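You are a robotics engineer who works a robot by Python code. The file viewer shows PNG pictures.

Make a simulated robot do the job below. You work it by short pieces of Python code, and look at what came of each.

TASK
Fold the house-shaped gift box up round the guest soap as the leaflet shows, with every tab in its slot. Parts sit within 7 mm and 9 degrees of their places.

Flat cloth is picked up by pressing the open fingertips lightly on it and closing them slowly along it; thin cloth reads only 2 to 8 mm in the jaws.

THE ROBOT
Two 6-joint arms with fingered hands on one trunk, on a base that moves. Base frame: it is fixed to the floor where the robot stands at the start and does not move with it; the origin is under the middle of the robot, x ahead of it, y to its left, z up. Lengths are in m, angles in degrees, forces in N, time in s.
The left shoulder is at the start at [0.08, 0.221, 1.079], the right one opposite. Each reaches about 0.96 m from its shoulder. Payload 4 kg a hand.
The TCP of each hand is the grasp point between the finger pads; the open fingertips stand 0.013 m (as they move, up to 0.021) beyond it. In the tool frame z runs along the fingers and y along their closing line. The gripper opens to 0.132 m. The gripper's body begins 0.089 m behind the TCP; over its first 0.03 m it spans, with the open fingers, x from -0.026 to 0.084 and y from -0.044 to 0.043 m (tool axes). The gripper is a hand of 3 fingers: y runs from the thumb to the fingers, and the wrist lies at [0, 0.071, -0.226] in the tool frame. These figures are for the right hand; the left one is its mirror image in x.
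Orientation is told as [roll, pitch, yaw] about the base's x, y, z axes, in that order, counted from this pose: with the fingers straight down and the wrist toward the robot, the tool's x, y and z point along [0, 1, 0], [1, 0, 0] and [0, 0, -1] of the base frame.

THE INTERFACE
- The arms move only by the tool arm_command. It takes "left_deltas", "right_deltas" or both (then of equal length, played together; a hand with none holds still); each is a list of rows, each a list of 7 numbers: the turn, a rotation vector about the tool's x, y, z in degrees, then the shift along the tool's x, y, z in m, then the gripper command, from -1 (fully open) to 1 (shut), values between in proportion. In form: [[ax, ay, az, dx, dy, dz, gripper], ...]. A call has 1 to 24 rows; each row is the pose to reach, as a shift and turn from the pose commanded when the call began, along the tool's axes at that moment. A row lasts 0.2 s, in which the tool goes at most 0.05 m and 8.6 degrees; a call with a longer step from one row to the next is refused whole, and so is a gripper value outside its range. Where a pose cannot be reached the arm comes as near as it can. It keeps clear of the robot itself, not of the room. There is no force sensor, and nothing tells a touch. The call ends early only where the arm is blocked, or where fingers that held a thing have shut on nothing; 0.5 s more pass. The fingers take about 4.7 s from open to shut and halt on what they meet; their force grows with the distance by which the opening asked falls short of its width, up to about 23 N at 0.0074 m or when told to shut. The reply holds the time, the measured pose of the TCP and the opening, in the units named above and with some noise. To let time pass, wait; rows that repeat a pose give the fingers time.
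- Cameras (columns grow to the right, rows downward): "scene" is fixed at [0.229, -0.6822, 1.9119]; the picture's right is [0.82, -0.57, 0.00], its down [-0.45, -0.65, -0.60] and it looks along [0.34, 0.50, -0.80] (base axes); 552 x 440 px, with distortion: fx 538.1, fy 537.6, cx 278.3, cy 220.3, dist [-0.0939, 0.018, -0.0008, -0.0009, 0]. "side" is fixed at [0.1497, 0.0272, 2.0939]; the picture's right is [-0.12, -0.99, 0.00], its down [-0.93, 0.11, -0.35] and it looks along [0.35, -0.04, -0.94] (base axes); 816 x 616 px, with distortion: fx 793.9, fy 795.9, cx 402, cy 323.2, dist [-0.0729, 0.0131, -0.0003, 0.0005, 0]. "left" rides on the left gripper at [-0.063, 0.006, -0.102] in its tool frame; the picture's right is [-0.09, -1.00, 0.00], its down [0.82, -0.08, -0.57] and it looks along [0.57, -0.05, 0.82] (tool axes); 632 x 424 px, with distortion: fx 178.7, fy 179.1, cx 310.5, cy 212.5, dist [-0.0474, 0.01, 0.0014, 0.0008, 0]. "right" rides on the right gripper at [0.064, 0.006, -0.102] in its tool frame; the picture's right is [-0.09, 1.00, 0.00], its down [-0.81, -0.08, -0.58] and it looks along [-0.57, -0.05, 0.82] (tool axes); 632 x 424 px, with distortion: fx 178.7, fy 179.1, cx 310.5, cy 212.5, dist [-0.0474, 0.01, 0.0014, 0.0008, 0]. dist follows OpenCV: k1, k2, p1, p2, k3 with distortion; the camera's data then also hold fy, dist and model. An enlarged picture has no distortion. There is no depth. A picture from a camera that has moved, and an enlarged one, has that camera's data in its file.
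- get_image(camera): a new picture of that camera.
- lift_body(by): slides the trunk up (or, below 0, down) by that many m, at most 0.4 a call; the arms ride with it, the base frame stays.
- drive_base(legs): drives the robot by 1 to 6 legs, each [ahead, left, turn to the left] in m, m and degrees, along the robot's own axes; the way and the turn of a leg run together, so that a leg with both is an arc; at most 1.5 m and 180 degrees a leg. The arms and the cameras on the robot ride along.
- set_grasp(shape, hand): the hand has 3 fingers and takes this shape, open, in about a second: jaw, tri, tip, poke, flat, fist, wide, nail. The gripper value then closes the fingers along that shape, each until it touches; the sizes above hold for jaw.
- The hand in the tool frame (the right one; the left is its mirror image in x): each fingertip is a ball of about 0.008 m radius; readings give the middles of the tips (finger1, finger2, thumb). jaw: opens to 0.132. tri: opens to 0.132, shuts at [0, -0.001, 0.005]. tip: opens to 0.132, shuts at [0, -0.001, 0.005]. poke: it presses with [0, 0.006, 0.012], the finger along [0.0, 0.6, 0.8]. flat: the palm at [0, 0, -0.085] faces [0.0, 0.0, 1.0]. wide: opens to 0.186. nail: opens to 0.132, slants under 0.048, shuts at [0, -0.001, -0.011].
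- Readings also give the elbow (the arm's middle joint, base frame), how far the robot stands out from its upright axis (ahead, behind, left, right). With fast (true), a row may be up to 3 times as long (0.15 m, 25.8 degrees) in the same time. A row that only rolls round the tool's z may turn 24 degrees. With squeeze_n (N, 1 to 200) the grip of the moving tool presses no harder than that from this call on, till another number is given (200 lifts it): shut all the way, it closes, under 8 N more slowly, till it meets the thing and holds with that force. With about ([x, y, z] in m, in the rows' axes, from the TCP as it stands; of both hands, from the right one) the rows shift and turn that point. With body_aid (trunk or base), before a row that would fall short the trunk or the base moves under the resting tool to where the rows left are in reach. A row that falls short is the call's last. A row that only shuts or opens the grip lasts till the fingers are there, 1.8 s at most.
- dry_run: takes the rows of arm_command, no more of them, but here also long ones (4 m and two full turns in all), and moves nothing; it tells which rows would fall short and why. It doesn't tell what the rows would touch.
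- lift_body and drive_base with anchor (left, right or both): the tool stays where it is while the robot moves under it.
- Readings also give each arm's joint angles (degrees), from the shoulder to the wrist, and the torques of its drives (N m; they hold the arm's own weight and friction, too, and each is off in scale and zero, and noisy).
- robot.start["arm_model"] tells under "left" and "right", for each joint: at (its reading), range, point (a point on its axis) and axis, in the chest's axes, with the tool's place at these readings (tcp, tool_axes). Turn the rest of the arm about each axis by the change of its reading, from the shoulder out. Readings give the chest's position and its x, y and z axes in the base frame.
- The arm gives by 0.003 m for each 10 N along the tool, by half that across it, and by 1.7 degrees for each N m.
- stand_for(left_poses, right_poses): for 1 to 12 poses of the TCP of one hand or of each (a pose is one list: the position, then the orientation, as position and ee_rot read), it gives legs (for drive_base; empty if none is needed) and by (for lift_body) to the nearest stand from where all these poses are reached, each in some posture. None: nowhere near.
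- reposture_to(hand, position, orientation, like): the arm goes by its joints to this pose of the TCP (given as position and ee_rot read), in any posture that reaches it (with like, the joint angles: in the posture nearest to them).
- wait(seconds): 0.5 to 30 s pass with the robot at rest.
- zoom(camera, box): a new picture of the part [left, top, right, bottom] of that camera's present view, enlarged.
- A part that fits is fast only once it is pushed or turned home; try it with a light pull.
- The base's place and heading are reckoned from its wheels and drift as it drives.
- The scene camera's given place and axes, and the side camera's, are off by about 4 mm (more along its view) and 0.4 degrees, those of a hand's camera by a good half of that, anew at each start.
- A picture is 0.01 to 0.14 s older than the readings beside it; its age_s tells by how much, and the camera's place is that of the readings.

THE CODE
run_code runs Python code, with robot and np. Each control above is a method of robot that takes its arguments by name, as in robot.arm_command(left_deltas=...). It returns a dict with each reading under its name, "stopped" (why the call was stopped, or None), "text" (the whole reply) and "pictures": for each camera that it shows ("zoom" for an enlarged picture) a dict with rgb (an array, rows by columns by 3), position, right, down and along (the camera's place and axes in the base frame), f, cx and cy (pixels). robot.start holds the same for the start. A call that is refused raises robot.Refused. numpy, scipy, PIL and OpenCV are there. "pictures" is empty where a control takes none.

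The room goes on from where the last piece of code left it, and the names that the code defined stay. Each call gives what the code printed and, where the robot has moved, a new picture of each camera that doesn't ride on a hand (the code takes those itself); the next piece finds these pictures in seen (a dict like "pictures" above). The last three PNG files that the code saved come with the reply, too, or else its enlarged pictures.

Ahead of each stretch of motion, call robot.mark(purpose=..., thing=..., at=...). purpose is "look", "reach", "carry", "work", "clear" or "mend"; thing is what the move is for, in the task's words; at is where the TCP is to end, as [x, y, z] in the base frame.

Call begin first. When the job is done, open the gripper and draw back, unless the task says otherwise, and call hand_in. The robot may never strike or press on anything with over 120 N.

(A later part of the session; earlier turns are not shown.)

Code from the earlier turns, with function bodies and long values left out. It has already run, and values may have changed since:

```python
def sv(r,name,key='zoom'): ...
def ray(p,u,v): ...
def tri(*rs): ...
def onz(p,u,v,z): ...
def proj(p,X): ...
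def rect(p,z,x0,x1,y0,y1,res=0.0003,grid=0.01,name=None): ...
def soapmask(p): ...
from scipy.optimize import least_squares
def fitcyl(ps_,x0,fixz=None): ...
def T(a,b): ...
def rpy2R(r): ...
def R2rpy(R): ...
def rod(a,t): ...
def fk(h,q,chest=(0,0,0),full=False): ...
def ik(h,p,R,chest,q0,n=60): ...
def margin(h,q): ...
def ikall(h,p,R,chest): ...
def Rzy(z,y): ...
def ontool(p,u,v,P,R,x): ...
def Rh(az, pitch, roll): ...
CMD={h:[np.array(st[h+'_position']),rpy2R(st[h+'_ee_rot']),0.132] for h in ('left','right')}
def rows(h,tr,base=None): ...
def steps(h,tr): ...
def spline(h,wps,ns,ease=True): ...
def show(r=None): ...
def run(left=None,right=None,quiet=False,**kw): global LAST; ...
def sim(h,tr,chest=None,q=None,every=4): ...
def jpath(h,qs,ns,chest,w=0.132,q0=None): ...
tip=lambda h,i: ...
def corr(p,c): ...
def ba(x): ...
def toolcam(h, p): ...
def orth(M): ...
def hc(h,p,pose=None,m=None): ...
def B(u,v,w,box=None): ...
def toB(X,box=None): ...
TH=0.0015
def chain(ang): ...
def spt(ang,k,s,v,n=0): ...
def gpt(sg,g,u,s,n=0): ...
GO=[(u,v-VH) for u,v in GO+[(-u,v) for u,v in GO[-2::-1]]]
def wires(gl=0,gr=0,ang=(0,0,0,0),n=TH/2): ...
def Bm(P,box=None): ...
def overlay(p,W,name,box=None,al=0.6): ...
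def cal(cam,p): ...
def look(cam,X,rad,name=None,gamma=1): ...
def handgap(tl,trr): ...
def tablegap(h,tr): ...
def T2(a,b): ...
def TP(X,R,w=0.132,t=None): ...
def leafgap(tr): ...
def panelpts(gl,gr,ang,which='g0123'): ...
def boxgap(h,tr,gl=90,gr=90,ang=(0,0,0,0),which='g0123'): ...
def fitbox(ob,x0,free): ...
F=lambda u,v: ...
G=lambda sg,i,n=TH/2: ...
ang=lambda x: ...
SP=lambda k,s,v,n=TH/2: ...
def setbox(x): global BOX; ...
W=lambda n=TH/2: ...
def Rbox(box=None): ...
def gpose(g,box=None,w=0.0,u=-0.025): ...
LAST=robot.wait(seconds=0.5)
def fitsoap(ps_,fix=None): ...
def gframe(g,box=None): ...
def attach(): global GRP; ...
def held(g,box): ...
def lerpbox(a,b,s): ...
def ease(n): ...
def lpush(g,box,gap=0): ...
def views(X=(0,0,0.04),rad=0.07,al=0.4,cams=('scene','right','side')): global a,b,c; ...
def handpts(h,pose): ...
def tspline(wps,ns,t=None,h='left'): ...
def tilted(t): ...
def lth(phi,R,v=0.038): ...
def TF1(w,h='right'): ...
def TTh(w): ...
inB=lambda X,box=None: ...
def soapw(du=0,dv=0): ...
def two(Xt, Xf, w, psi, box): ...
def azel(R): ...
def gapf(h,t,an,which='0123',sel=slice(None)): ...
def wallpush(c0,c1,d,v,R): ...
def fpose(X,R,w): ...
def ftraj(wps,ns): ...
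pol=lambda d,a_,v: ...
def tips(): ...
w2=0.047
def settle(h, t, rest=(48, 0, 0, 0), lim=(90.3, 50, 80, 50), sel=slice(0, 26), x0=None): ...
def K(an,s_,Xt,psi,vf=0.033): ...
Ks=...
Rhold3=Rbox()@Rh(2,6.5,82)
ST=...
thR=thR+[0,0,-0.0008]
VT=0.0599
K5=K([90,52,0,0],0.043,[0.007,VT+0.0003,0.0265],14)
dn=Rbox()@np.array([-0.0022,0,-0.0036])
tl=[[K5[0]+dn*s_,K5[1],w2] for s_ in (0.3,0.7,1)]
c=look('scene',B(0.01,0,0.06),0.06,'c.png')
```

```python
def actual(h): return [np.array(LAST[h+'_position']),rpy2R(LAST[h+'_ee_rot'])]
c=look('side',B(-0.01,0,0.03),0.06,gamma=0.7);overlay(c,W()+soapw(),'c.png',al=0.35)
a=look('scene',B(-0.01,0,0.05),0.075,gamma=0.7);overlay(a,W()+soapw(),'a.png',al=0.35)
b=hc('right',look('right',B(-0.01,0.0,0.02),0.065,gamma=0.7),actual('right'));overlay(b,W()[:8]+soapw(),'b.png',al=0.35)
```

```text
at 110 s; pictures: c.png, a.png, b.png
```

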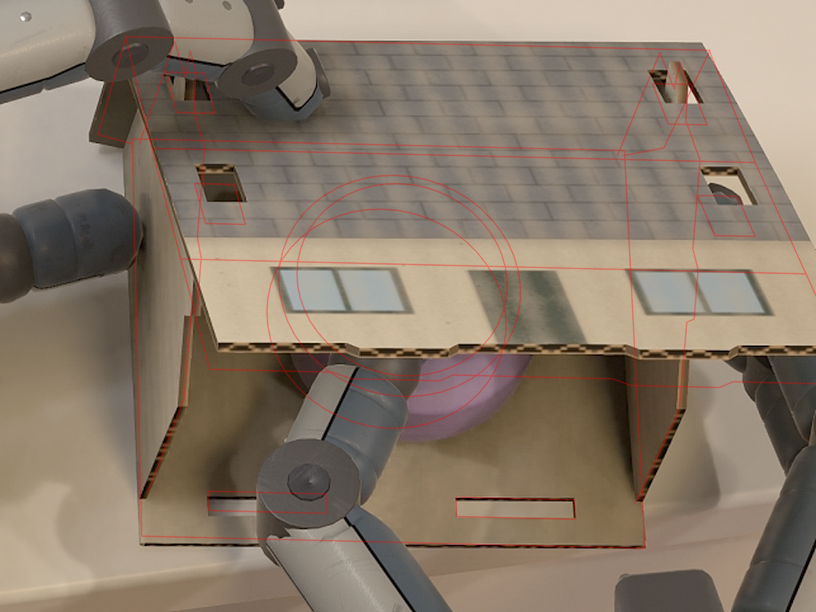

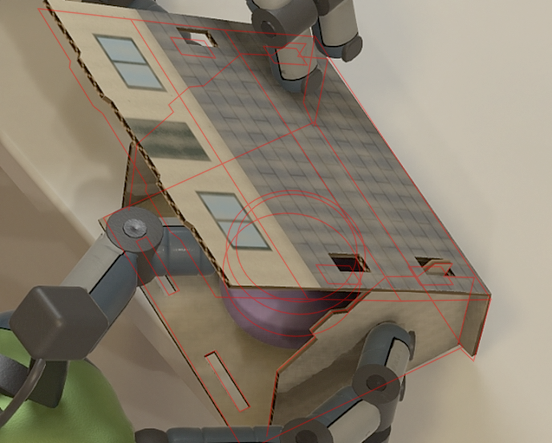

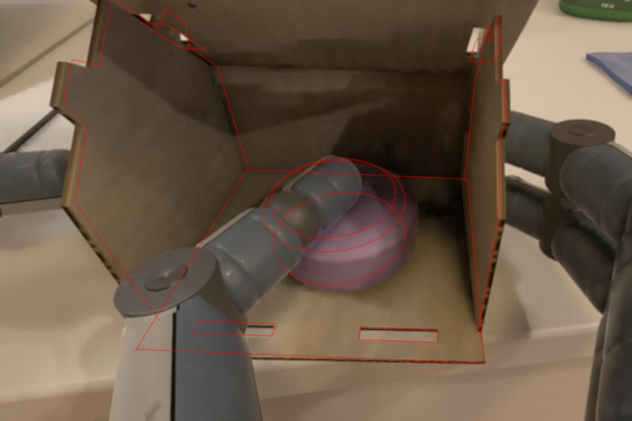

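```python
Rb=Rbox()
trr=[TP(thR+Rb@np.array(d),Rhold3,w_,TTh(w_)) for d,w_ in [((0,0,0.001),0.040),((0,0,0.002),0.040),((0.0012,0.0018,0.0021),0.0436),((0.0024,0.0036,0.0021),0.0472),((0.0036,0.0054,0.0021),0.051),((0.0036,0.0054,0.0021),0.051)]]
robot.mark(purpose='mend',thing='guest soap',at=trr[-1][0].tolist())
run(right=trr)
def views2():
    global a,b,c
    c=look('side',B(-0.01,0,0.03),0.06,gamma=0.7);overlay(c,W()+soapw(),'c.png',al=0.35)
    a=look('scene',B(-0.01,0,0.05),0.075,gamma=0.7);overlay(a,W()+soapw(),'a.png',al=0.35)
    b=hc('right',look('right',B(-0.01,0.0,0.02),0.065,gamma=0.7),actual('right'));overlay(b,W()[:8]+soapw(),'b.png',al=0.35)
views2()
```

```text
left p [ 0.6981 -0.2326  0.856 ] err mm [ 2.2 -0.8  2.6] rot err [-0.2  0.   0. ] w 0.0476 
   q [-12.7, 32.9, 0.0, 71.6, 26.8, -100.5, -60.9] tq [0.1, 14.58, -0.2, 5.71, 0.15, -0.66, -0.22] 
   tips [[-0.0118, 0.0323, 0.0053], [0.0115, 0.0309, 0.0043], [0.0001, -0.0328, 0.0045]]
right p [ 0.6699 -0.3114  0.8359] err mm [1.  0.3 1.9] rot err [ 0.4 -0.   0.1] w 0.0531 
   q [-3.3, -11.2, 0.0, 105.4, 64.3, -32.6, 22.5] tq [-0.37, 3.15, -0.55, 5.35, -0.15, -0.22, 0.31] 
   tips [[0.0123, 0.0328, 0.0055], [-0.0127, 0.0333, 0.0055], [-0.0002, -0.0358, 0.0041]]
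t 111.3 chest [0.0519, -0.1487, 1.2592] stopped None
at 111 s; pictures: scene, side, c.png, a.png, b.png
```

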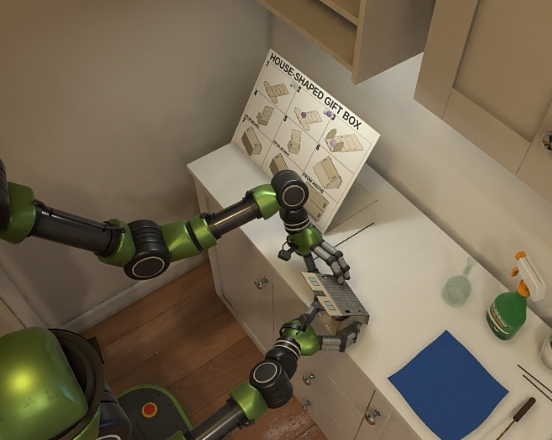

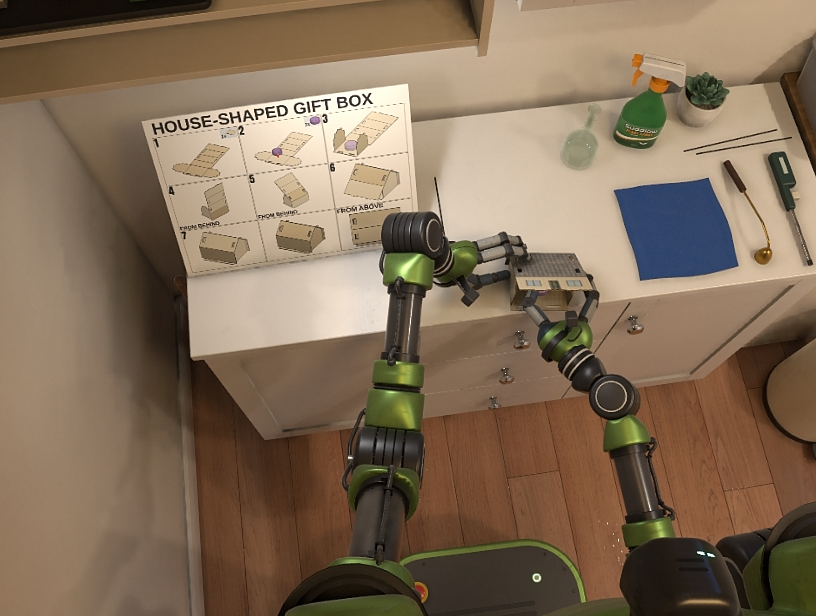

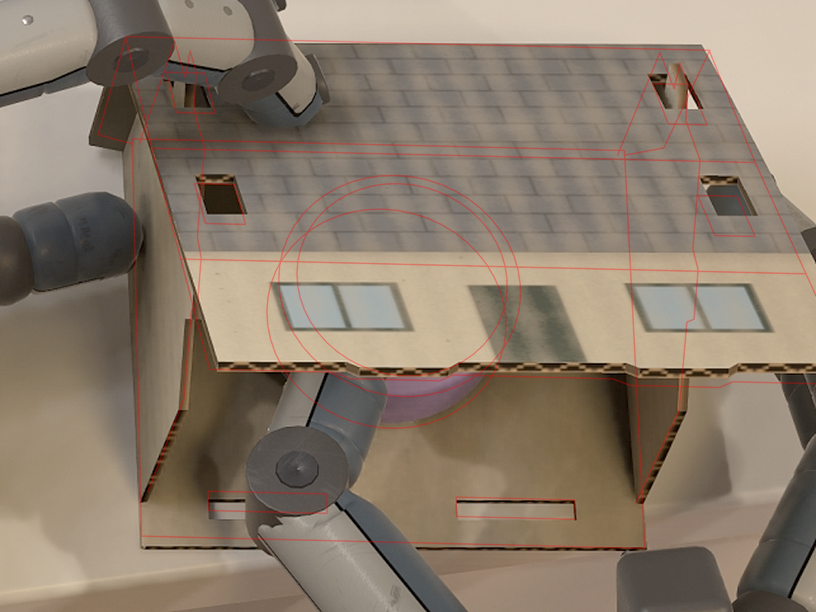

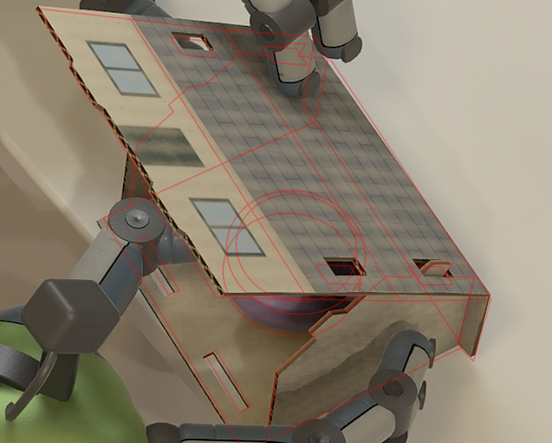

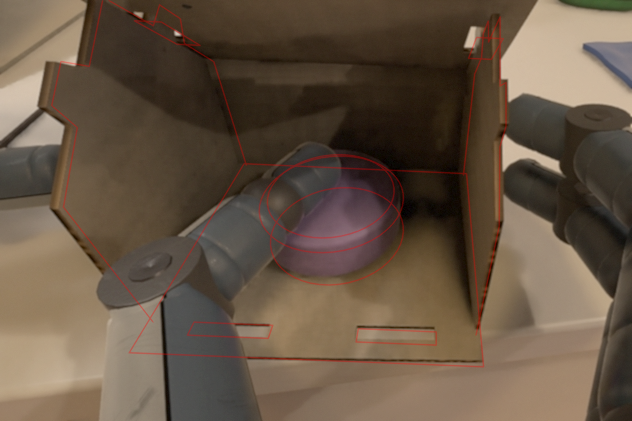

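```python
P3=[((-.0481,.0504,TH),(146,449)),((-.0481,-.0504,TH),(423,507))]+[(gpt(1,90,*GO[i],TH/2),uv) for i,uv in [(0,(164,432)),(1,(149,319)),(6,(197,174)),(11,(276,188)),(12,(292,305))]]+[(gpt(-1,90,*GO[i],-TH/2),uv) for i,uv in [(0,(438,492)),(1,(425,380)),(6,(478,238)),(11,(554,251)),(12,(569,368))]]+[((.0895,.0578,TH),(356,216)),((.0895,-.0578,TH),(674,288)),((.1416,.0578,TH),(443,129)),((.1416,-.0578,TH),(763,201))]
A_=[]
for X,(u,v) in P3:
    X=np.r_[np.array(X)*10,1];u/=400;v/=400;A_+=[np.r_[X,0*X,-u*X],np.r_[0*X,X,-v*X]]
PM=np.linalg.svd(np.array(A_))[2][-1].reshape(3,4)
def back(uv,w):
    Hh=np.c_[PM[:,0],PM[:,1],PM[:,2]*w*10+PM[:,3]];q=np.linalg.solve(Hh,np.c_[np.array(uv)/400,np.ones(len(uv))].T);return (q[:2]/q[2]).T/10
for uv,w_ in [([(289,355),(357,313),(425,344),(350,386),(310,324),(400,318),(400,374),(305,377)],0.023),([(283,408),(300,427),(320,433),(352,436),(400,428),(424,415)],0.003)]:
    q=back(uv,w_);print('leaflet soap',least_squares(lambda x:np.hypot(*(q-x[:2]).T)-x[2],[0,0,.024],x_scale=.001).x)
ST=fitbox([(c,F(-.0481,.0504),141,545),(c,F(-.0481,-.0504),647,548),(c,F(-.038,.0368),207,500),(c,F(-.038,-.0368),575,501),(c,G(1,1),188,409),(c,G(-1,1),680,411),(c,SP(3,.0484,.0578,-TH/2),216,362),(c,SP(1,0,-.0578,-TH/2),701,45),(c,SP(2,.0354,.0514,-TH/2),204,215),(c,SP(2,.0354,-.0514,-TH/2),758,216),(c,SP(1,.0354,-.0514,-TH/2),704,109),
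(a,SP(3,.0484,-.0578,-TH/2),224,293),(a,SP(3,.0484,.0578,-TH/2),40,7),(a,SP(0,.004,-.0578,-TH/2),476,356),(a,SP(1,0,-.0578,-TH/2),488,293),(a,F(-.0481,.0504),97,221)],ST,['x','y','yaw','a0','a1','a2','gl','gr']);setbox(ST)
wr=0.051;TM=(TTh(wr)+np.array([-0.012,wr/2+0.0082,0.005]))/2
def Rp(p): return Rbox()@Rh(0.8,p,80)
def rtraj(wps,ns):
    sav=CMD['right'];CMD['right']=[sav[0]+sav[1]@TM,sav[1],sav[2]]
    tr=spline('right',[(Bm(X),R,wr) for X,R in wps],ns);CMD['right']=sav
    return [[p-R@TM,R,w] for p,R,w in tr]
m0=inB(CMD['right'][0]+CMD['right'][1]@TM);print(m0)
VM=0.002
first=[[CMD['right'][0]+Rbox()@np.array(d),CMD['right'][1],wr] for d in [(-0.0012,0,0.0003),(-0.0026,0,0.0006),(-0.003,0,0.004),(-0.006,0,0.009)]]
sav=CMD['right'];CMD['right']=first[-1]
trr=first+rtraj([((-0.065,m0[1],0.040),Rp(10)),((-0.108,-0.02,0.10),Rp(28)),((-0.105,-0.008,0.162),Rp(45)),((-0.075,VM,0.175),Rp(52)),(spt([90,49,0,0],3,0.041,VM,-0.013),Rp(54))],[5,4,4,3,3])
CMD['right']=sav
print(boxgap('right',trr,91,91,ang(ST)),handgap([CMD['left']],trr),steps('right',trr));q_=sim('right',trr)
def rpush(c2,c3,s3,p,n=0.0088): return TP(Bm(spt([90,49,c2,c3],3,s3,VM,-n)),Rp(p),wr,TM)
t2=[rpush(80*s_,30*s_,0.042-0.007*s_,54-44*s_) for s_ in np.linspace(0,1,15)]+[rpush(80,50,0.035,0)]
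sim('right',t2,q=q_);print(handgap([CMD['left']],t2),tablegap('right',t2))
print(robot.dry_run(right_deltas=rows('right',trr[::2]+t2[::2]+t2[-1:]))['text'])
```

```text
leaflet soap [-0.0003  0.0002  0.0211]
leaflet soap [0.0019 0.0014 0.0255]
{'x': 0.6755, 'y': -0.2806, 'yaw': -7.317, 'a0': 90.772, 'a1': 45.3688, 'a2': 2.363, 'gl': 91.7895, 'gr': 90.8587} res mm [ 0.4  0.2 -0.2  0.   0.3 -0.1 -0.   0.   0.  -0.  -0.  -0.1  0.1  0.3  0.1  0.1  0.5 -0.1 -0.2  0.1 -0.   0.  -0.1 -0.5 -0.5 -0.5 -0.6 -0.4  0.6  0.1  0.3
 -0.2]
[ 0.0011 -0.0322  0.0277]
[ 7  7  7  7  7  8  8 12 18 28 44 43 31 18 11 16 21 16 13 13  8  4  1] [39 40 40 38 41 46 54 63 72 81 89 98 94 90 89 91 91 88 85 78 70 64 61] (np.float64(0.024660073543164445), np.float64(4.913793103448297))
0 [ 0.668 -0.312  0.834] [ -4. -11. 105.  64. -32.  22.] wrist [ 0.437 -0.351  0.87 ] elbow [ 0.094 -0.372  0.884]
4 [ 0.657 -0.311  0.843] [ -4. -13. 108.  61. -33.  26.] wrist [ 0.427 -0.351  0.88 ] elbow [ 0.084 -0.373  0.885]
8 [ 0.608 -0.304  0.846] [ -5. -20. 116.  55. -35.  32.] wrist [ 0.381 -0.348  0.896] elbow [ 0.038 -0.378  0.894]
12 [ 0.565 -0.286  0.906] [ -9. -18. 137.  30. -63.  72.] wrist [ 0.364 -0.333  1.023] elbow [ 0.05  -0.382  0.891]
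16 [ 0.573 -0.274  0.971] [ -9.   3. 141.  30. -99.  96.] wrist [ 0.417 -0.326  1.141] elbow [ 0.188 -0.361  0.887]
20 [ 0.613 -0.269  0.975] [  -8.   14.  131.   33. -105.  101.] wrist [ 0.48  -0.324  1.163] elbow [ 0.255 -0.353  0.905]
22 [ 0.617 -0.27   0.963] [  -7.   13.  129.   33. -104.  100.] wrist [ 0.487 -0.325  1.152] elbow [ 0.251 -0.355  0.904]
right margin 5.6 err 2e-05 max dq 12.3
0 [ 0.614 -0.27   0.96 ] [  -7.   13.  130.   33. -104.  100.] wrist [ 0.484 -0.325  1.15 ] elbow [ 0.247 -0.355  0.902]
4 [ 0.59  -0.267  0.924] [-10.  -3. 135.  28. -84.  88.] wrist [ 0.422 -0.318  1.082] elbow [ 0.146 -0.367  0.883]
8 [ 0.585 -0.266  0.882] [-12. -15. 131.  28. -59.  74.] wrist [ 0.387 -0.314  1.001] elbow [ 0.07  -0.383  0.887]
12 [ 0.599 -0.268  0.844] [-13. -19. 120.  37. -37.  54.] wrist [ 0.38  -0.313  0.919] elbow [ 0.045 -0.389  0.892]
15 [ 0.622 -0.271  0.823] [-12. -17. 104.  79. -21.   1.] wrist [ 0.39  -0.315  0.835] elbow [ 0.058 -0.385  0.89 ]
right margin 11.2 err 2e-05 max dq 36.6
[63 67 68 66 65 65 66 67 69 71 75 76 69 62 55 45] [145 138 130 121 113 104  94  84  74  64  54  44  34  24  15   8]
every row is in reach
right fingertips at the last pose, as now bent (base frame): [[0.624, -0.302, 0.84], [0.623, -0.306, 0.817], [0.63, -0.236, 0.817]]
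at 111 s; pictures: scene, side
```

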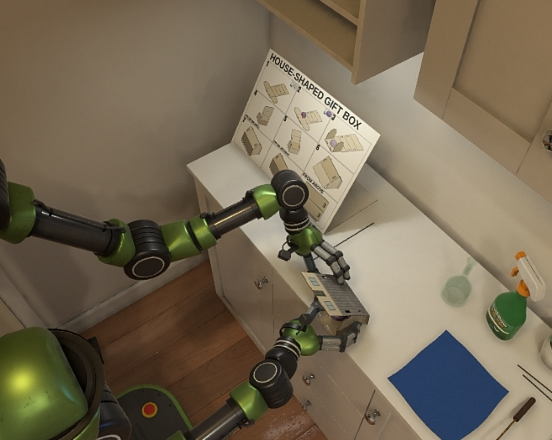

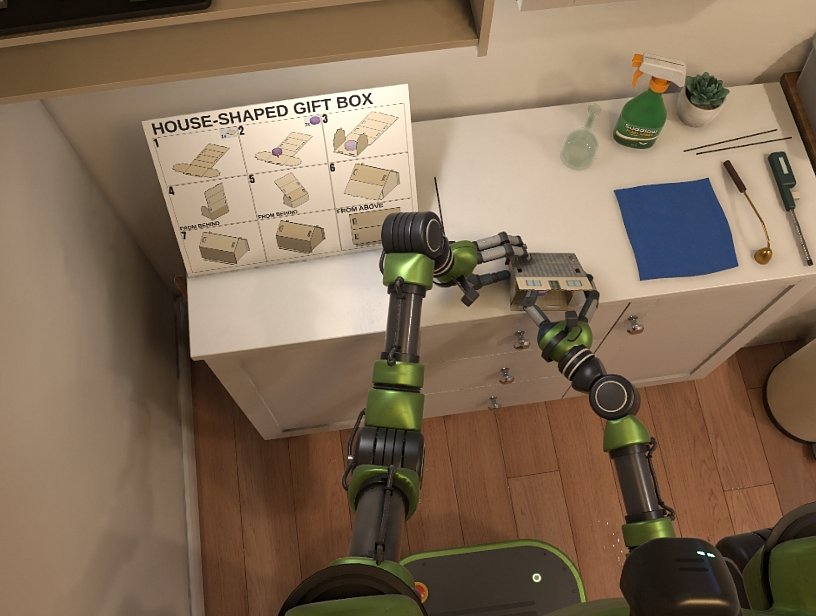

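```python
for t in trr[:2]: t[0]=t[0]+Rbox()@np.array([0.0005,0,0])
robot.mark(purpose='reach',thing='roof of the gift box',at=trr[-1][0].tolist())
run(right=trr)
c=look('side',B(-0.01,0,0.04),0.07,gamma=0.7);overlay(c,W()+soapw(),'c.png',al=0.35)
a=look('scene',B(-0.02,0,0.06),0.085,gamma=0.7);overlay(a,W()+soapw(),'a.png',al=0.35)
b=look('left',B(-0.02,0.05,0.07),0.08,'b.png',gamma=0.7)
```

```text
left p [ 0.6982 -0.2328  0.8547] err mm [ 2.3 -1.   1.3] rot err [-0.1 -0.1 -0. ] w 0.047 
   q [-12.8, 32.7, 0.0, 71.9, 26.7, -100.6, -60.9] tq [1.2, 15.82, -0.22, 5.74, -0.17, -0.28, 0.08] 
   tips [[-0.0123, 0.0318, 0.0052], [0.0115, 0.0309, 0.0043], [0.0002, -0.031, 0.0038]]
right p [ 0.6164 -0.2695  0.964 ] err mm [-0.7  0.8  1.3] rot err [ 0.1 -0.2 -0.1] w 0.0509 
   q [-7.1, 13.1, 0.0, 130.1, 33.2, -104.1, 100.3] tq [0.9, 10.59, -0.63, 5.21, 0.11, 0.68, 0.06] 
   tips [[0.0123, 0.0328, 0.0055], [-0.0121, 0.0338, 0.0051], [-0.0005, -0.0352, 0.0048]]
t 116.4 chest [0.0538, -0.147, 1.2599] stopped None
at 116 s; pictures: scene, side, c.png, a.png, b.png
```

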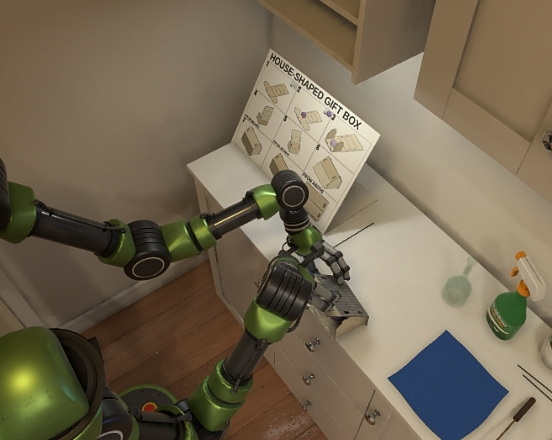

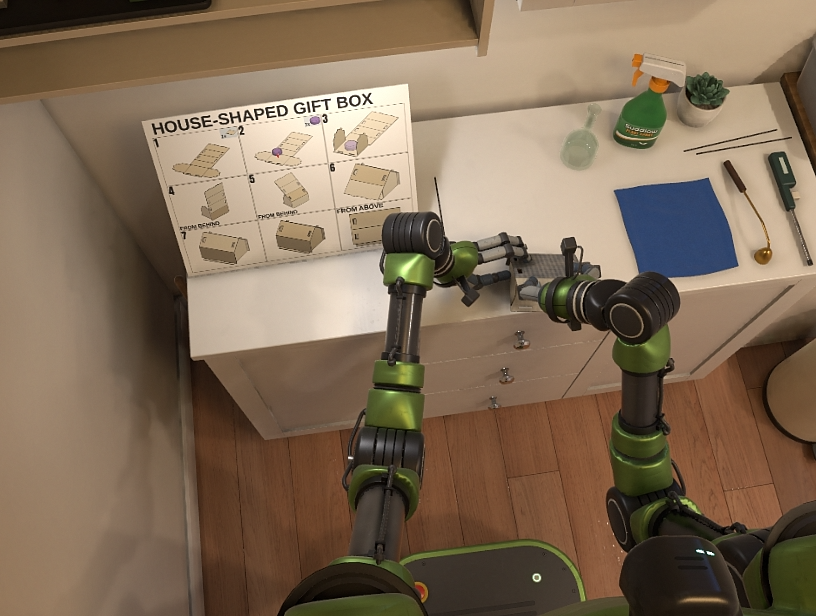

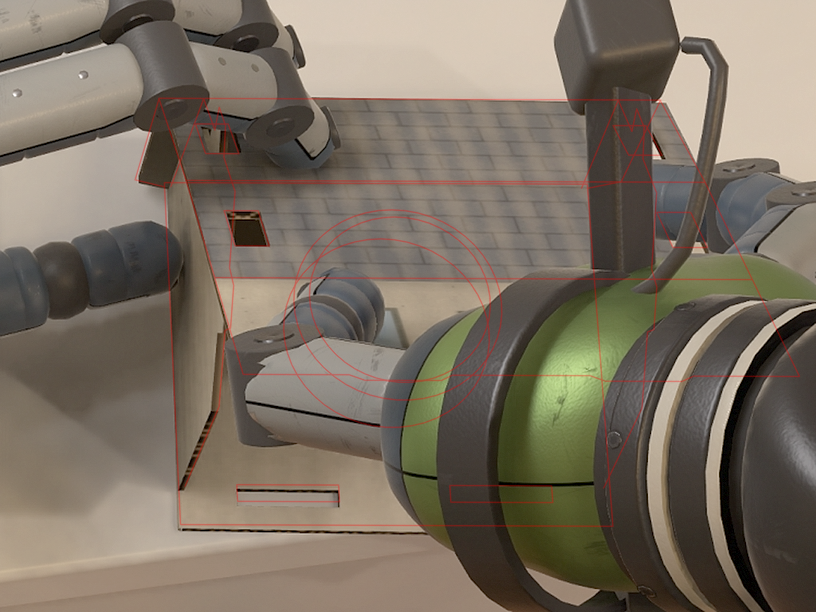

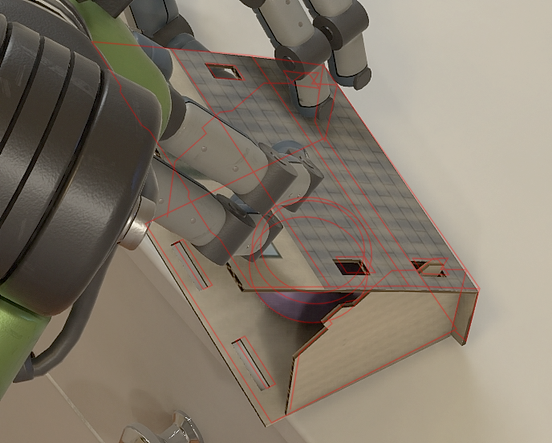

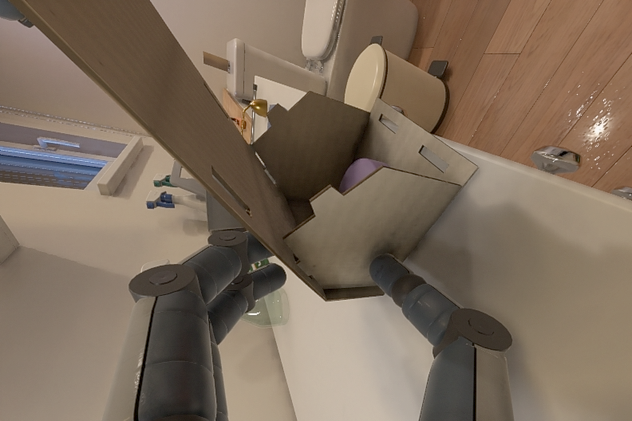

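```python
ST=fitbox([(c,F(-.0481,.0504),178,528),(c,F(-.038,.0368),237,488),(c,F(-.038,.013),339,491),(c,G(1,1),221,411),(c,SP(1,0,-.0578,-TH/2),664,104),(a,F(-.0481,-.0504),265,427),(a,SP(0,.004,-.0578,-TH/2),466,346),(a,SP(1,0,-.0578,-TH/2),478,291),(a,SP(3,.0484,-.0578,-TH/2),243,290),(a,G(-1,1,-TH/2),295,359),(c,SP(2,.0354,.0514,-TH/2),235,246)],ST,['x','y','yaw','a0','a1','gl','gr']);setbox(ST)
def rpush(c2,c3,s3,p,n=0.0088,c1=48.5): return TP(Bm(spt([90.3,c1,c2,c3],3,s3,VM,-n)),Rp(p),wr,TM)
ss=np.cumsum(np.minimum(1,np.minimum(np.arange(1,17),np.arange(16,0,-1))/2.5));ss=ss/ss[-1]*0.70
trr=[rpush(80*s_,30*s_,0.042-0.007*s_,54-44*s_) for s_ in ss]
robot.mark(purpose='work',thing='roof of the gift box',at=rpush(80,30,0.035,10)[0].tolist())
run(right=trr)
ST.update(a1=48,a2=56,a3=21)
def views3(X=(-0.025,0,0.05),rad=0.07,al=0.35):
    global a,b,c
    c=look('side',Bm(X),rad,gamma=0.8);overlay(c,W(-TH/2),'c.png',al=al)
    a=look('scene',Bm(X),rad,gamma=0.8);overlay(a,W(-TH/2),'a.png',al=al)
    b=hc('left',look('left',Bm([X[0],0.055,X[2]]),rad*0.8,gamma=0.7),actual('left'));overlay(b,W(-TH/2),'b.png',al=al)
views3()
```

```text
{'x': 0.6736, 'y': -0.281, 'yaw': -8.2812, 'a0': 90.4334, 'a1': 46.4478, 'gl': 92.2898, 'gr': 90.8493} res mm [ 0.4  0.  -0.   0.2 -0.   0.   0.  -0.1  0.7 -0.1  0.  -0.8 -0.5 -0.6  0.2  0.2 -0.1 -0.2  0.  -0.   0.2  0.1]
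left p [ 0.6963 -0.2314  0.8532] err mm [ 0.4  0.4 -0.2] rot err [-0.1 -0.1  0. ] w 0.0474 
   q [-12.8, 32.7, 0.0, 71.6, 26.7, -100.4, -61.0] tq [1.41, 17.65, -0.19, 6.9, 0.23, -0.01, 0.14] 
   tips [[-0.0121, 0.0314, 0.0051], [0.0115, 0.0309, 0.0043], [0.0, -0.0335, 0.0035]]
right p [ 0.5877 -0.2652  0.8646] err mm [0.1 0.6 0.5] rot err [-0.1  0.1 -0. ] w 0.0513 
   q [-13.9, -18.4, 0.0, 127.1, 28.1, -47.9, 69.0] tq [0.49, 2.01, -0.65, 6.83, -0.01, 0.71, 0.01] 
   tips [[0.0123, 0.0328, 0.0055], [-0.0121, 0.0338, 0.0051], [-0.0004, -0.0339, 0.0041]]
t 120.2 chest [0.0515, -0.1473, 1.2602] stopped None
at 120 s; pictures: scene, side, c.png, a.png, b.png
```

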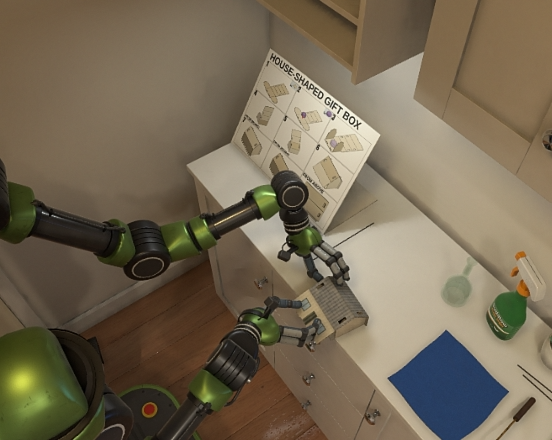

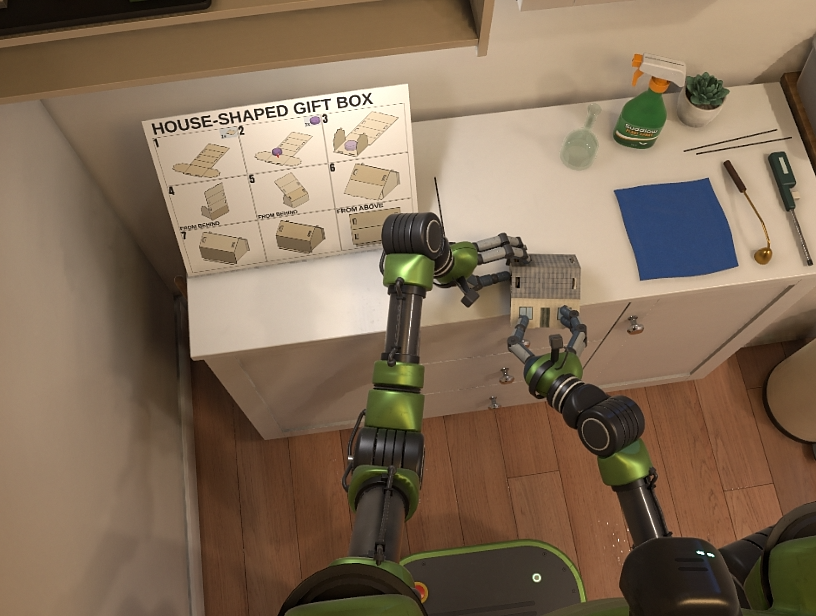

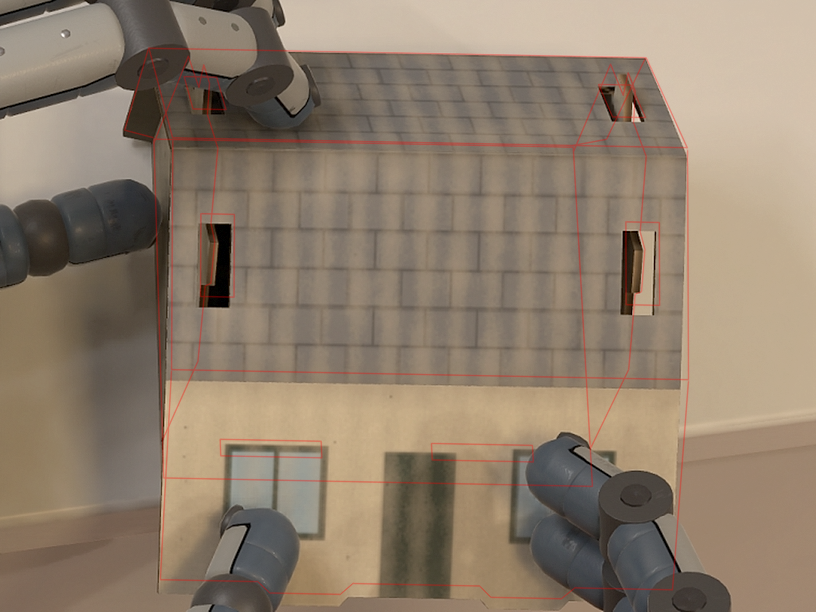

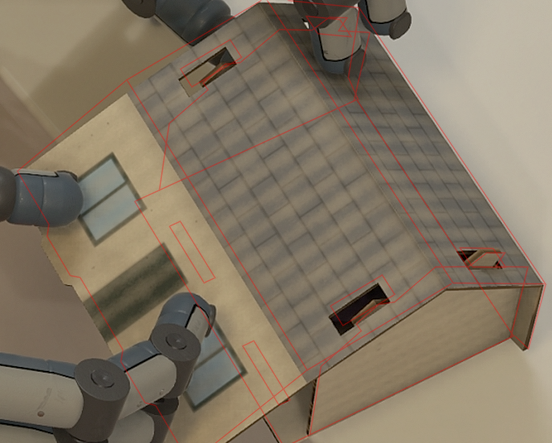

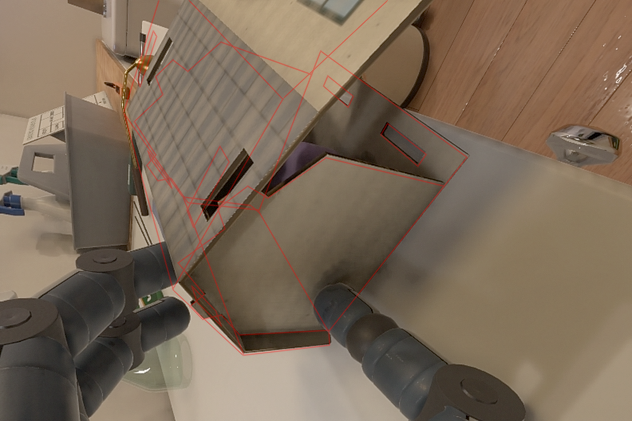

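```python
O=-TH/2
ST=fitbox([(c,SP(1,0,-.0578,O),646,58),(c,SP(2,0,-.0578,O),686,155),(c,SP(3,0,-.0578,O),681,388),(c,SP(3,0,.0578,O),166,381),(c,SP(3,.0484,.0578,O),159,592),(c,SP(2,.0354,.0514,O),199,307),(c,SP(2,.0354,-.0514,O),654,315),(c,SP(0,.004,.0578,O),122,134),
(a,SP(0,.004,-.0578,O),528,349),(a,SP(1,0,-.0578,O),543,287),(a,SP(2,0,-.0578,O),443,287),(a,SP(3,0,-.0578,O),304,382),(a,SP(3,0,.0578,O),128,96),(a,G(-1,0,O),311,433),(a,SP(2,.0354,.0514,O),179,79),(b,F(-.0481,.0504),466,156),(b,SP(3,0,.0578,O),315,110),(b,SP(2,0,.0578,O),178,277),(b,SP(1,0,.0578,O),243,352)],ST,['x','y','yaw','a0','a1','a2','a3']);setbox(ST)
print([inB(tip('right',i)) for i in range(3)])
def rpush(c2,c3,s3,p,n=0.0092,c1=50): return TP(Bm(spt([90.5,c1,c2,c3],3,s3,VM,-n)),Rp(p),wr,TM)
print(inB(rpush(ST['a2'],ST['a3'],0.037,23)[0]+Rp(23)@TM))
trr=rtraj([(spt([90.5,50,68,19],3,0.036,VM,-0.0092),Rp(17)),(spt([90.5,50,79,25],3,0.035,VM,-0.0088),Rp(11))],[5,5])
pl=CMD['left'][0]+Rbox()@np.array([0,0.0005,-0.0013])
run(right=trr,left=[[pl,CMD['left'][1],w2]])
ST.update(a2=79,a3=25);views3()
```

```text
{'x': 0.6735, 'y': -0.2812, 'yaw': -8.0293, 'a0': 91.7159, 'a1': 47.8914, 'a2': 63.7235, 'a3': 9.7005} res mm [-0.   0.6  0.4  0.7  0.1  0.6  0.4  0.4 -0.1  0.1 -0.2  0.3  0.2  0.1  0.5 -0.7  0.1 -0.3 -0.2 -0.8  1.   0.1  1.   0.  -0.5 -0.9 -0.2  0.7 -0.2  0.1  0.1
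 -0.2  0.4  0.1 -0.3  1.3  0.1  0.2]
[array([-0.0748, -0.0268,  0.0785]), array([-0.0846, -0.0321,  0.0568]), array([-0.0862,  0.0366,  0.057 ])]
[-0.0844  0.002   0.0494]
left p [ 0.6975 -0.2305  0.8518] err mm [ 1.5  0.8 -0.3] rot err [-0.1  0.  -0.1] w 0.048 
   q [-12.7, 32.7, 0.0, 71.4, 26.7, -100.3, -61.2] tq [1.27, 16.99, -0.08, 6.5, 0.11, -0.16, 0.07] 
   tips [[-0.0124, 0.0307, 0.0056], [0.0115, 0.0309, 0.0043], [0.0, -0.0335, 0.0035]]
right p [ 0.6055 -0.269   0.8291] err mm [-1.5  0.1 -0.3] rot err [ 0.   0.2 -0.2] w 0.0513 
   q [-13.4, -19.2, 0.0, 114.4, 44.4, -28.4, 43.5] tq [0.26, 2.89, -0.58, 6.62, -0.07, 0.46, 0.25] 
   tips [[0.0123, 0.0328, 0.0055], [-0.0121, 0.0338, 0.0051], [0.0002, -0.0352, 0.0041]]
t 122.7 chest [0.0512, -0.1473, 1.2602] stopped None
at 123 s; pictures: scene, side, c.png, a.png, b.png
```

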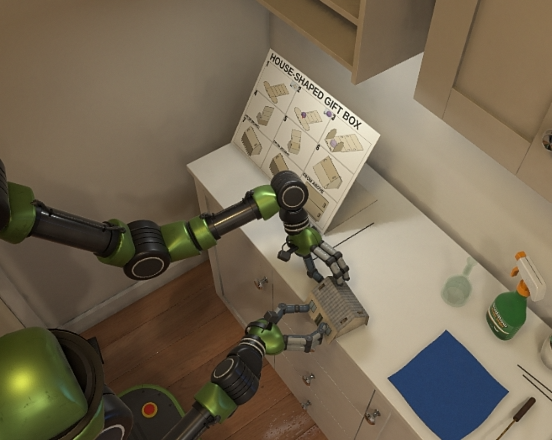

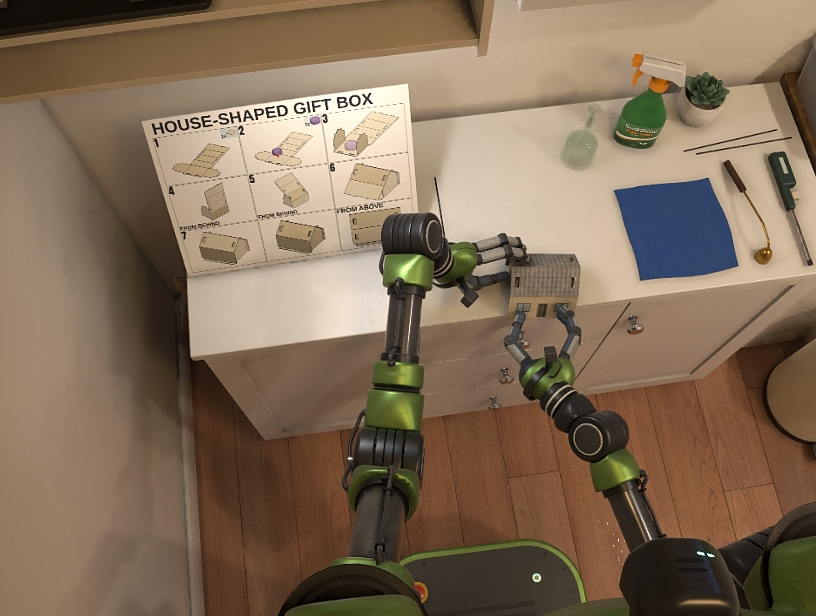

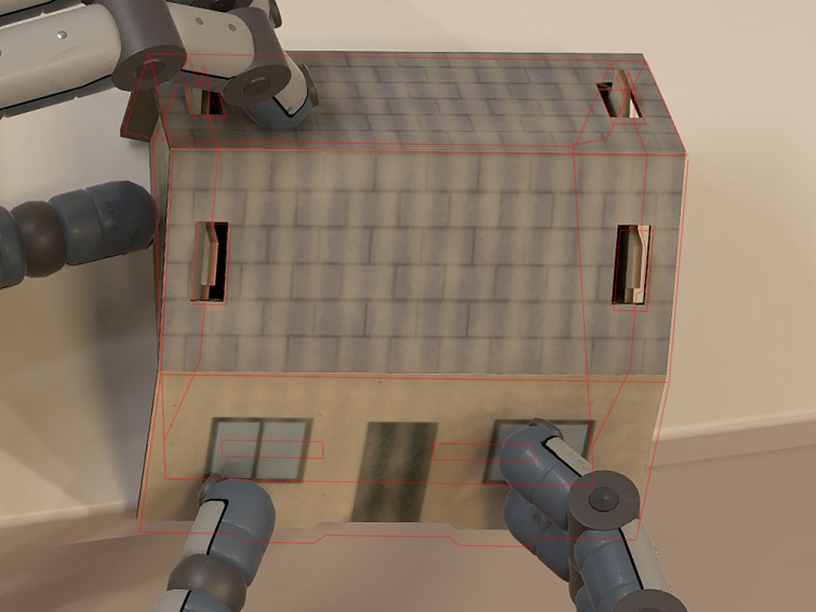

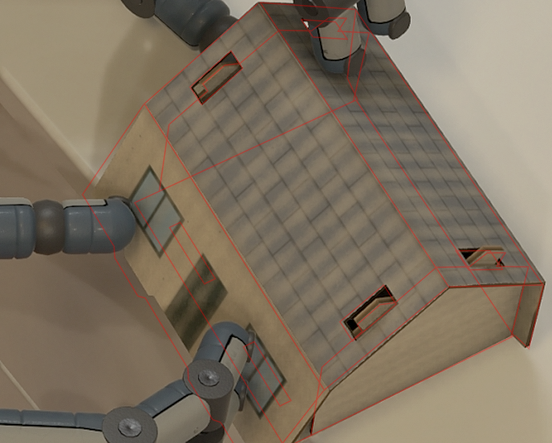

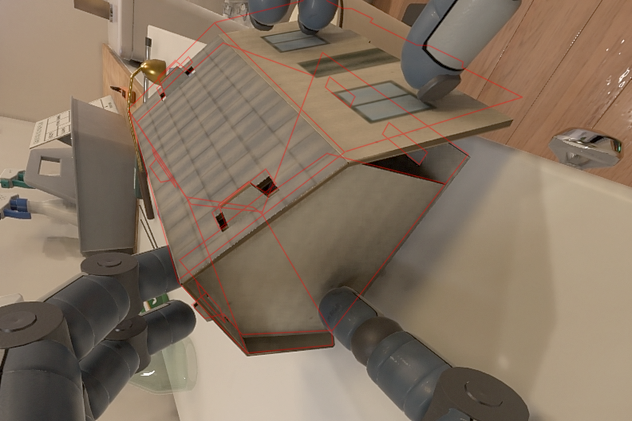

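```python
ST=fitbox([(c,SP(1,0,-.0578,O),641,53),(c,SP(2,0,-.0578,O),684,153),(c,SP(3,0,-.0578,O),666,375),(c,SP(3,0,.0578,O),159,371),(c,SP(3,.0484,.0578,O),137,518),(c,SP(2,.0354,.0514,O),191,301),(c,SP(2,.0354,-.0514,O),643,304),(c,SP(0,.004,.0578,O),120,135),
(a,SP(0,.004,-.0578,O),529,346),(a,SP(1,0,-.0578,O),545,283),(a,SP(2,0,-.0578,O),446,286),(a,SP(3,0,-.0578,O),323,391),(a,SP(3,0,.0578,O),146,103),(a,G(-1,0,O),313,432),(b,F(-.0481,.0504),469,156),(b,SP(3,0,.0578,O),350,162),(b,SP(2,0,.0578,O),181,283),(b,SP(1,0,.0578,O),246,355),(b,SP(3,.0484,.0578,O),513,121)],ST,['x','y','yaw','a0','a1','a2','a3']);setbox(ST)
print(chain(ang(ST))[0],spt(ang(ST),3,.051,0.025));tips()
look('left',B(-0.05,0.055,0.02),0.028,'a.png',gamma=0.6);look('right',B(-0.05,0,0.03),0.05,'b.png',gamma=0.7);look('scene',B(-0.04,-0.05,0.025),0.04,'c.png',gamma=0.7)['f']
```

```text
{'x': 0.6739, 'y': -0.2807, 'yaw': -7.7627, 'a0': 90.6401, 'a1': 49.7146, 'a2': 79.8898, 'a3': 27.5857} res mm [ 0.3  0.4  0.   0.6 -0.3  0.6 -0.4  0.2 -0.3 -0.1 -0.3 -0.  -0.1  0.4  0.2 -1.1 -0.1 -0.2  0.  -0.8  0.5 -0.2  1.4 -0.7  0.1  0.2 -0.6  0.4 -0.2 -0.4 -0.4
 -0.6 -0.2 -0.2 -0.2  0.1 -0.1 -0.1]
[[ 0.0396  0.0008]
 [ 0.039   0.0506]
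 [-0.0011  0.0839]
 [-0.0408  0.0502]
 [-0.0591  0.0054]] [-0.0601  0.025   0.003 ]
left [array([11.8, 32.2, 79.3]), array([34.3, 39.9, 76.7]), array([ 8. , 61.1, 20.7])]
right [array([-58.8, -27.7,  46. ]), array([-63.7, -32.9,  22.6]), array([-65.3,  37.1,  23. ])]
at 123 s; pictures: a.png, b.png, c.png
```

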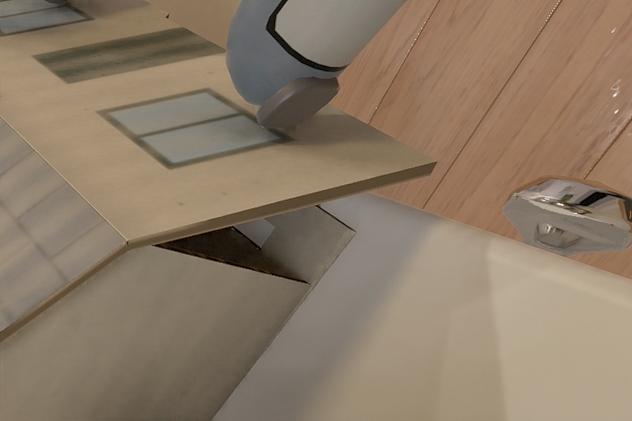

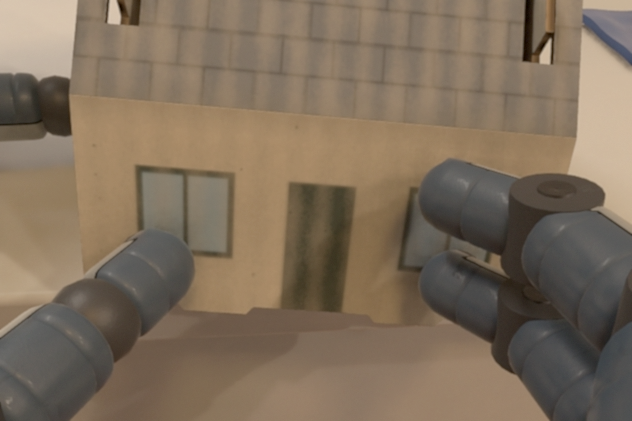

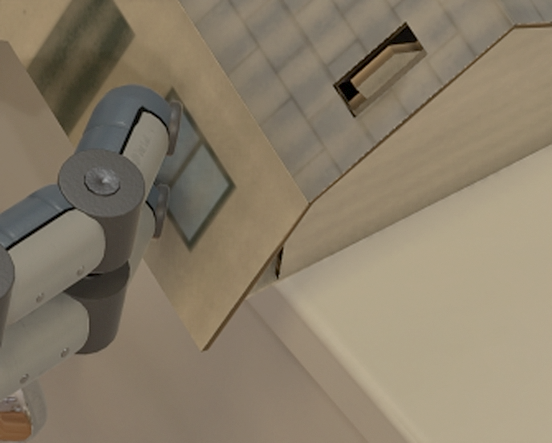

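```python
th0=inB(CMD['right'][0]+CMD['right'][1]@TTh(wr));print(th0)
def rth(X,p,w=0.126): return TP(Bm(X),Rp(p),w,TTh(w))
trr=[]
for k in range(1,16):
    s_=ease(15)[k-1];trr.append(rth(th0+(np.array([-0.0668,0.030,0.0185])-th0)*s_,11,0.051+0.005*k))
wr=0.126
for s_ in ease(9): trr.append(rth(np.array([-0.0668,0.030,0.0185])+np.array([0.0082,0,0.0015])*s_,11-5*s_))
sim('right',trr,every=0);print(tablegap('right',trr),handgap([CMD['left']],trr))
robot.mark(purpose='work',thing='front wall of the gift box',at=rth([-0.049,0.03,0.016],3)[0].tolist())
run(right=trr)
ST.update(a2=77,a3=43)
a=hc('left',look('left',B(-0.04,0.055,0.028),0.035,gamma=0.6),actual('left'));overlay(a,W(O),'a.png',al=0.25)
b=look('right',B(-0.05,0,0.02),0.045,'b.png',gamma=0.7);c=look('scene',B(-0.035,-0.04,0.03),0.05,gamma=0.7);overlay(c,W(O),'c.png',al=0.25)
```

```text
[-0.0654  0.0362  0.0229]
right margin 31.8 err 2e-05 max dq 3.1
[17 17 17 17 17 16 16 16 16 15 15 15 15 15 15 15 14 14 13 13 13 12 12 12] [60 60 60 61 61 61 62 62 62 63 63 63 63 64 64 63 63 62 60 59 58 57 56 56]
left p [ 0.6978 -0.2307  0.852 ] err mm [ 1.8  0.6 -0.1] rot err [-0.1 -0.   0.1] w 0.048 
   q [-12.7, 32.8, 0.0, 71.4, 26.7, -100.3, -61.1] tq [1.26, 16.39, -0.18, 6.35, 0.03, -0.33, 0.03] 
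   tips [[-0.0124, 0.0307, 0.0056], [0.0115, 0.0309, 0.0043], [0.0, -0.0335, 0.0035]]
right p [ 0.6068 -0.3121  0.8317] err mm [-1.9  0.8 -0.9] rot err [-0.   0.1  0.3] w 0.1261 
   q [-3.1, -20.4, 0.0, 112.6, 65.8, -33.1, 18.0] tq [1.38, 4.25, -0.69, 7.76, 0.23, 0.94, 0.05] 
   tips [[0.0118, 0.0708, 0.0049], [-0.012, 0.071, 0.0046], [0.0002, -0.0717, 0.0041]]
t 127.8 chest [0.0513, -0.1474, 1.2602] stopped None
at 128 s; pictures: scene, side, a.png, b.png, c.png
```

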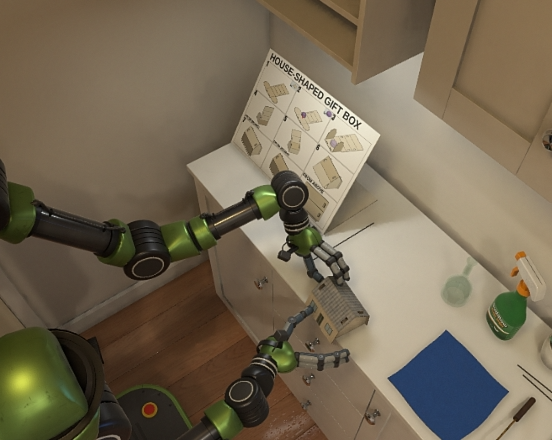

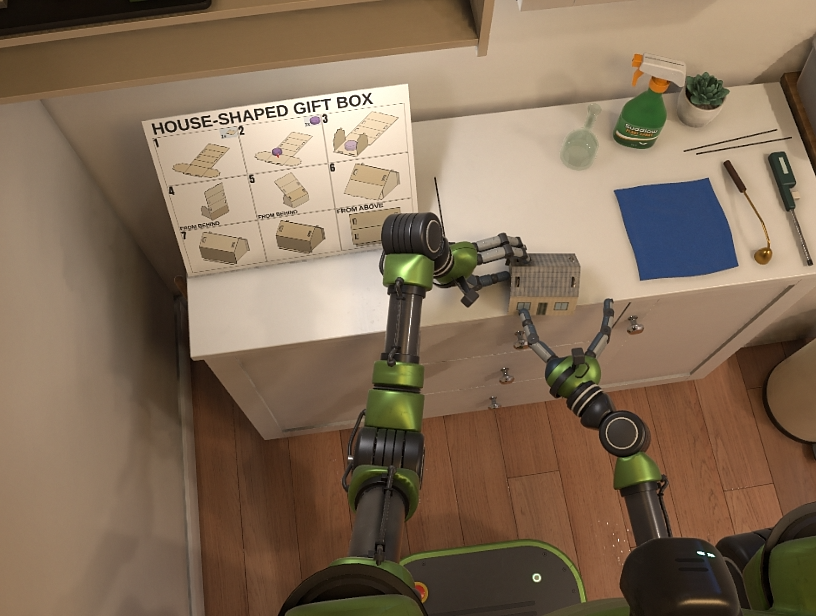

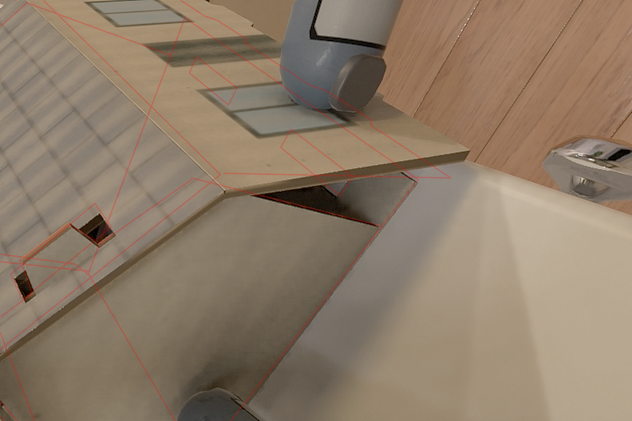

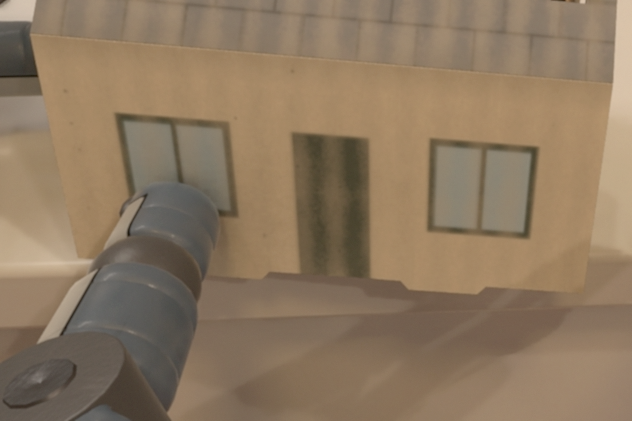

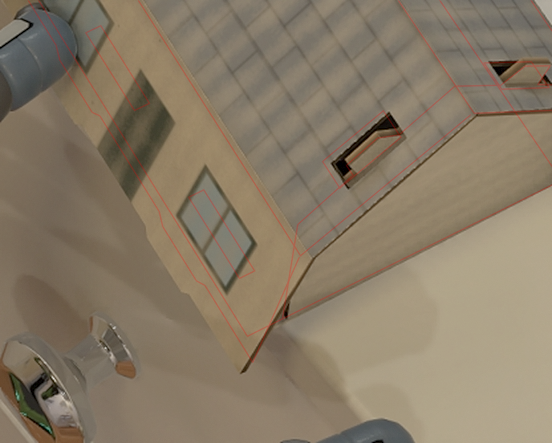

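```python
d=look('side',B(-0.025,0,0.045),0.06,'a.png',gamma=0.8)
ST=fitbox([(a,SP(3,0,.0578,O),225,191),(a,SP(3,.0484,.0578,O),470,151),(a,F(-.0481,.0504),416,181),(a,G(1,0,O),377,226),(c,SP(3,0,-.0578,O),313,258),(c,SP(2,0,-.0578,O),477,114),(c,SP(3,.0484,-.0578,O),240,374),(c,G(-1,0,O),286,320)],ST,['x','y','yaw','a2','a3']);setbox(ST)
print(chain(ang(ST))[0],spt(ang(ST),3,.051,0.025));tips()
look('left',B(-0.035,0.055,0.05),0.012,'b.png',gamma=0.6);look('left',B(-0.055,0.03,0.015),0.018,'c.png',gamma=0.6)['f']
```

```text
{'x': 0.6746, 'y': -0.2812, 'yaw': -7.4137, 'a2': 80.9541, 'a3': 30.3955} res mm [ 0.   0.1  0.1 -0.  -0.6 -0.3  0.1  0.  -0.2  0.  -0.4  0.1  0.  -0.2  0.3 -0.2]
[[ 0.0396  0.0008]
 [ 0.039   0.0506]
 [-0.0011  0.0839]
 [-0.0402  0.0495]
 [-0.0554  0.0035]] [-0.0562  0.025   0.0011]
left [array([11.3, 32.6, 79.3]), array([33.8, 40.2, 76.7]), array([ 7.6, 61.6, 20.7])]
right [array([ -53.4, -107.5,   56.1]), array([ -56.1, -111.9,   32.8]), array([-59. ,  30.8,  20.2])]
at 128 s; pictures: a.png, b.png, c.png
```

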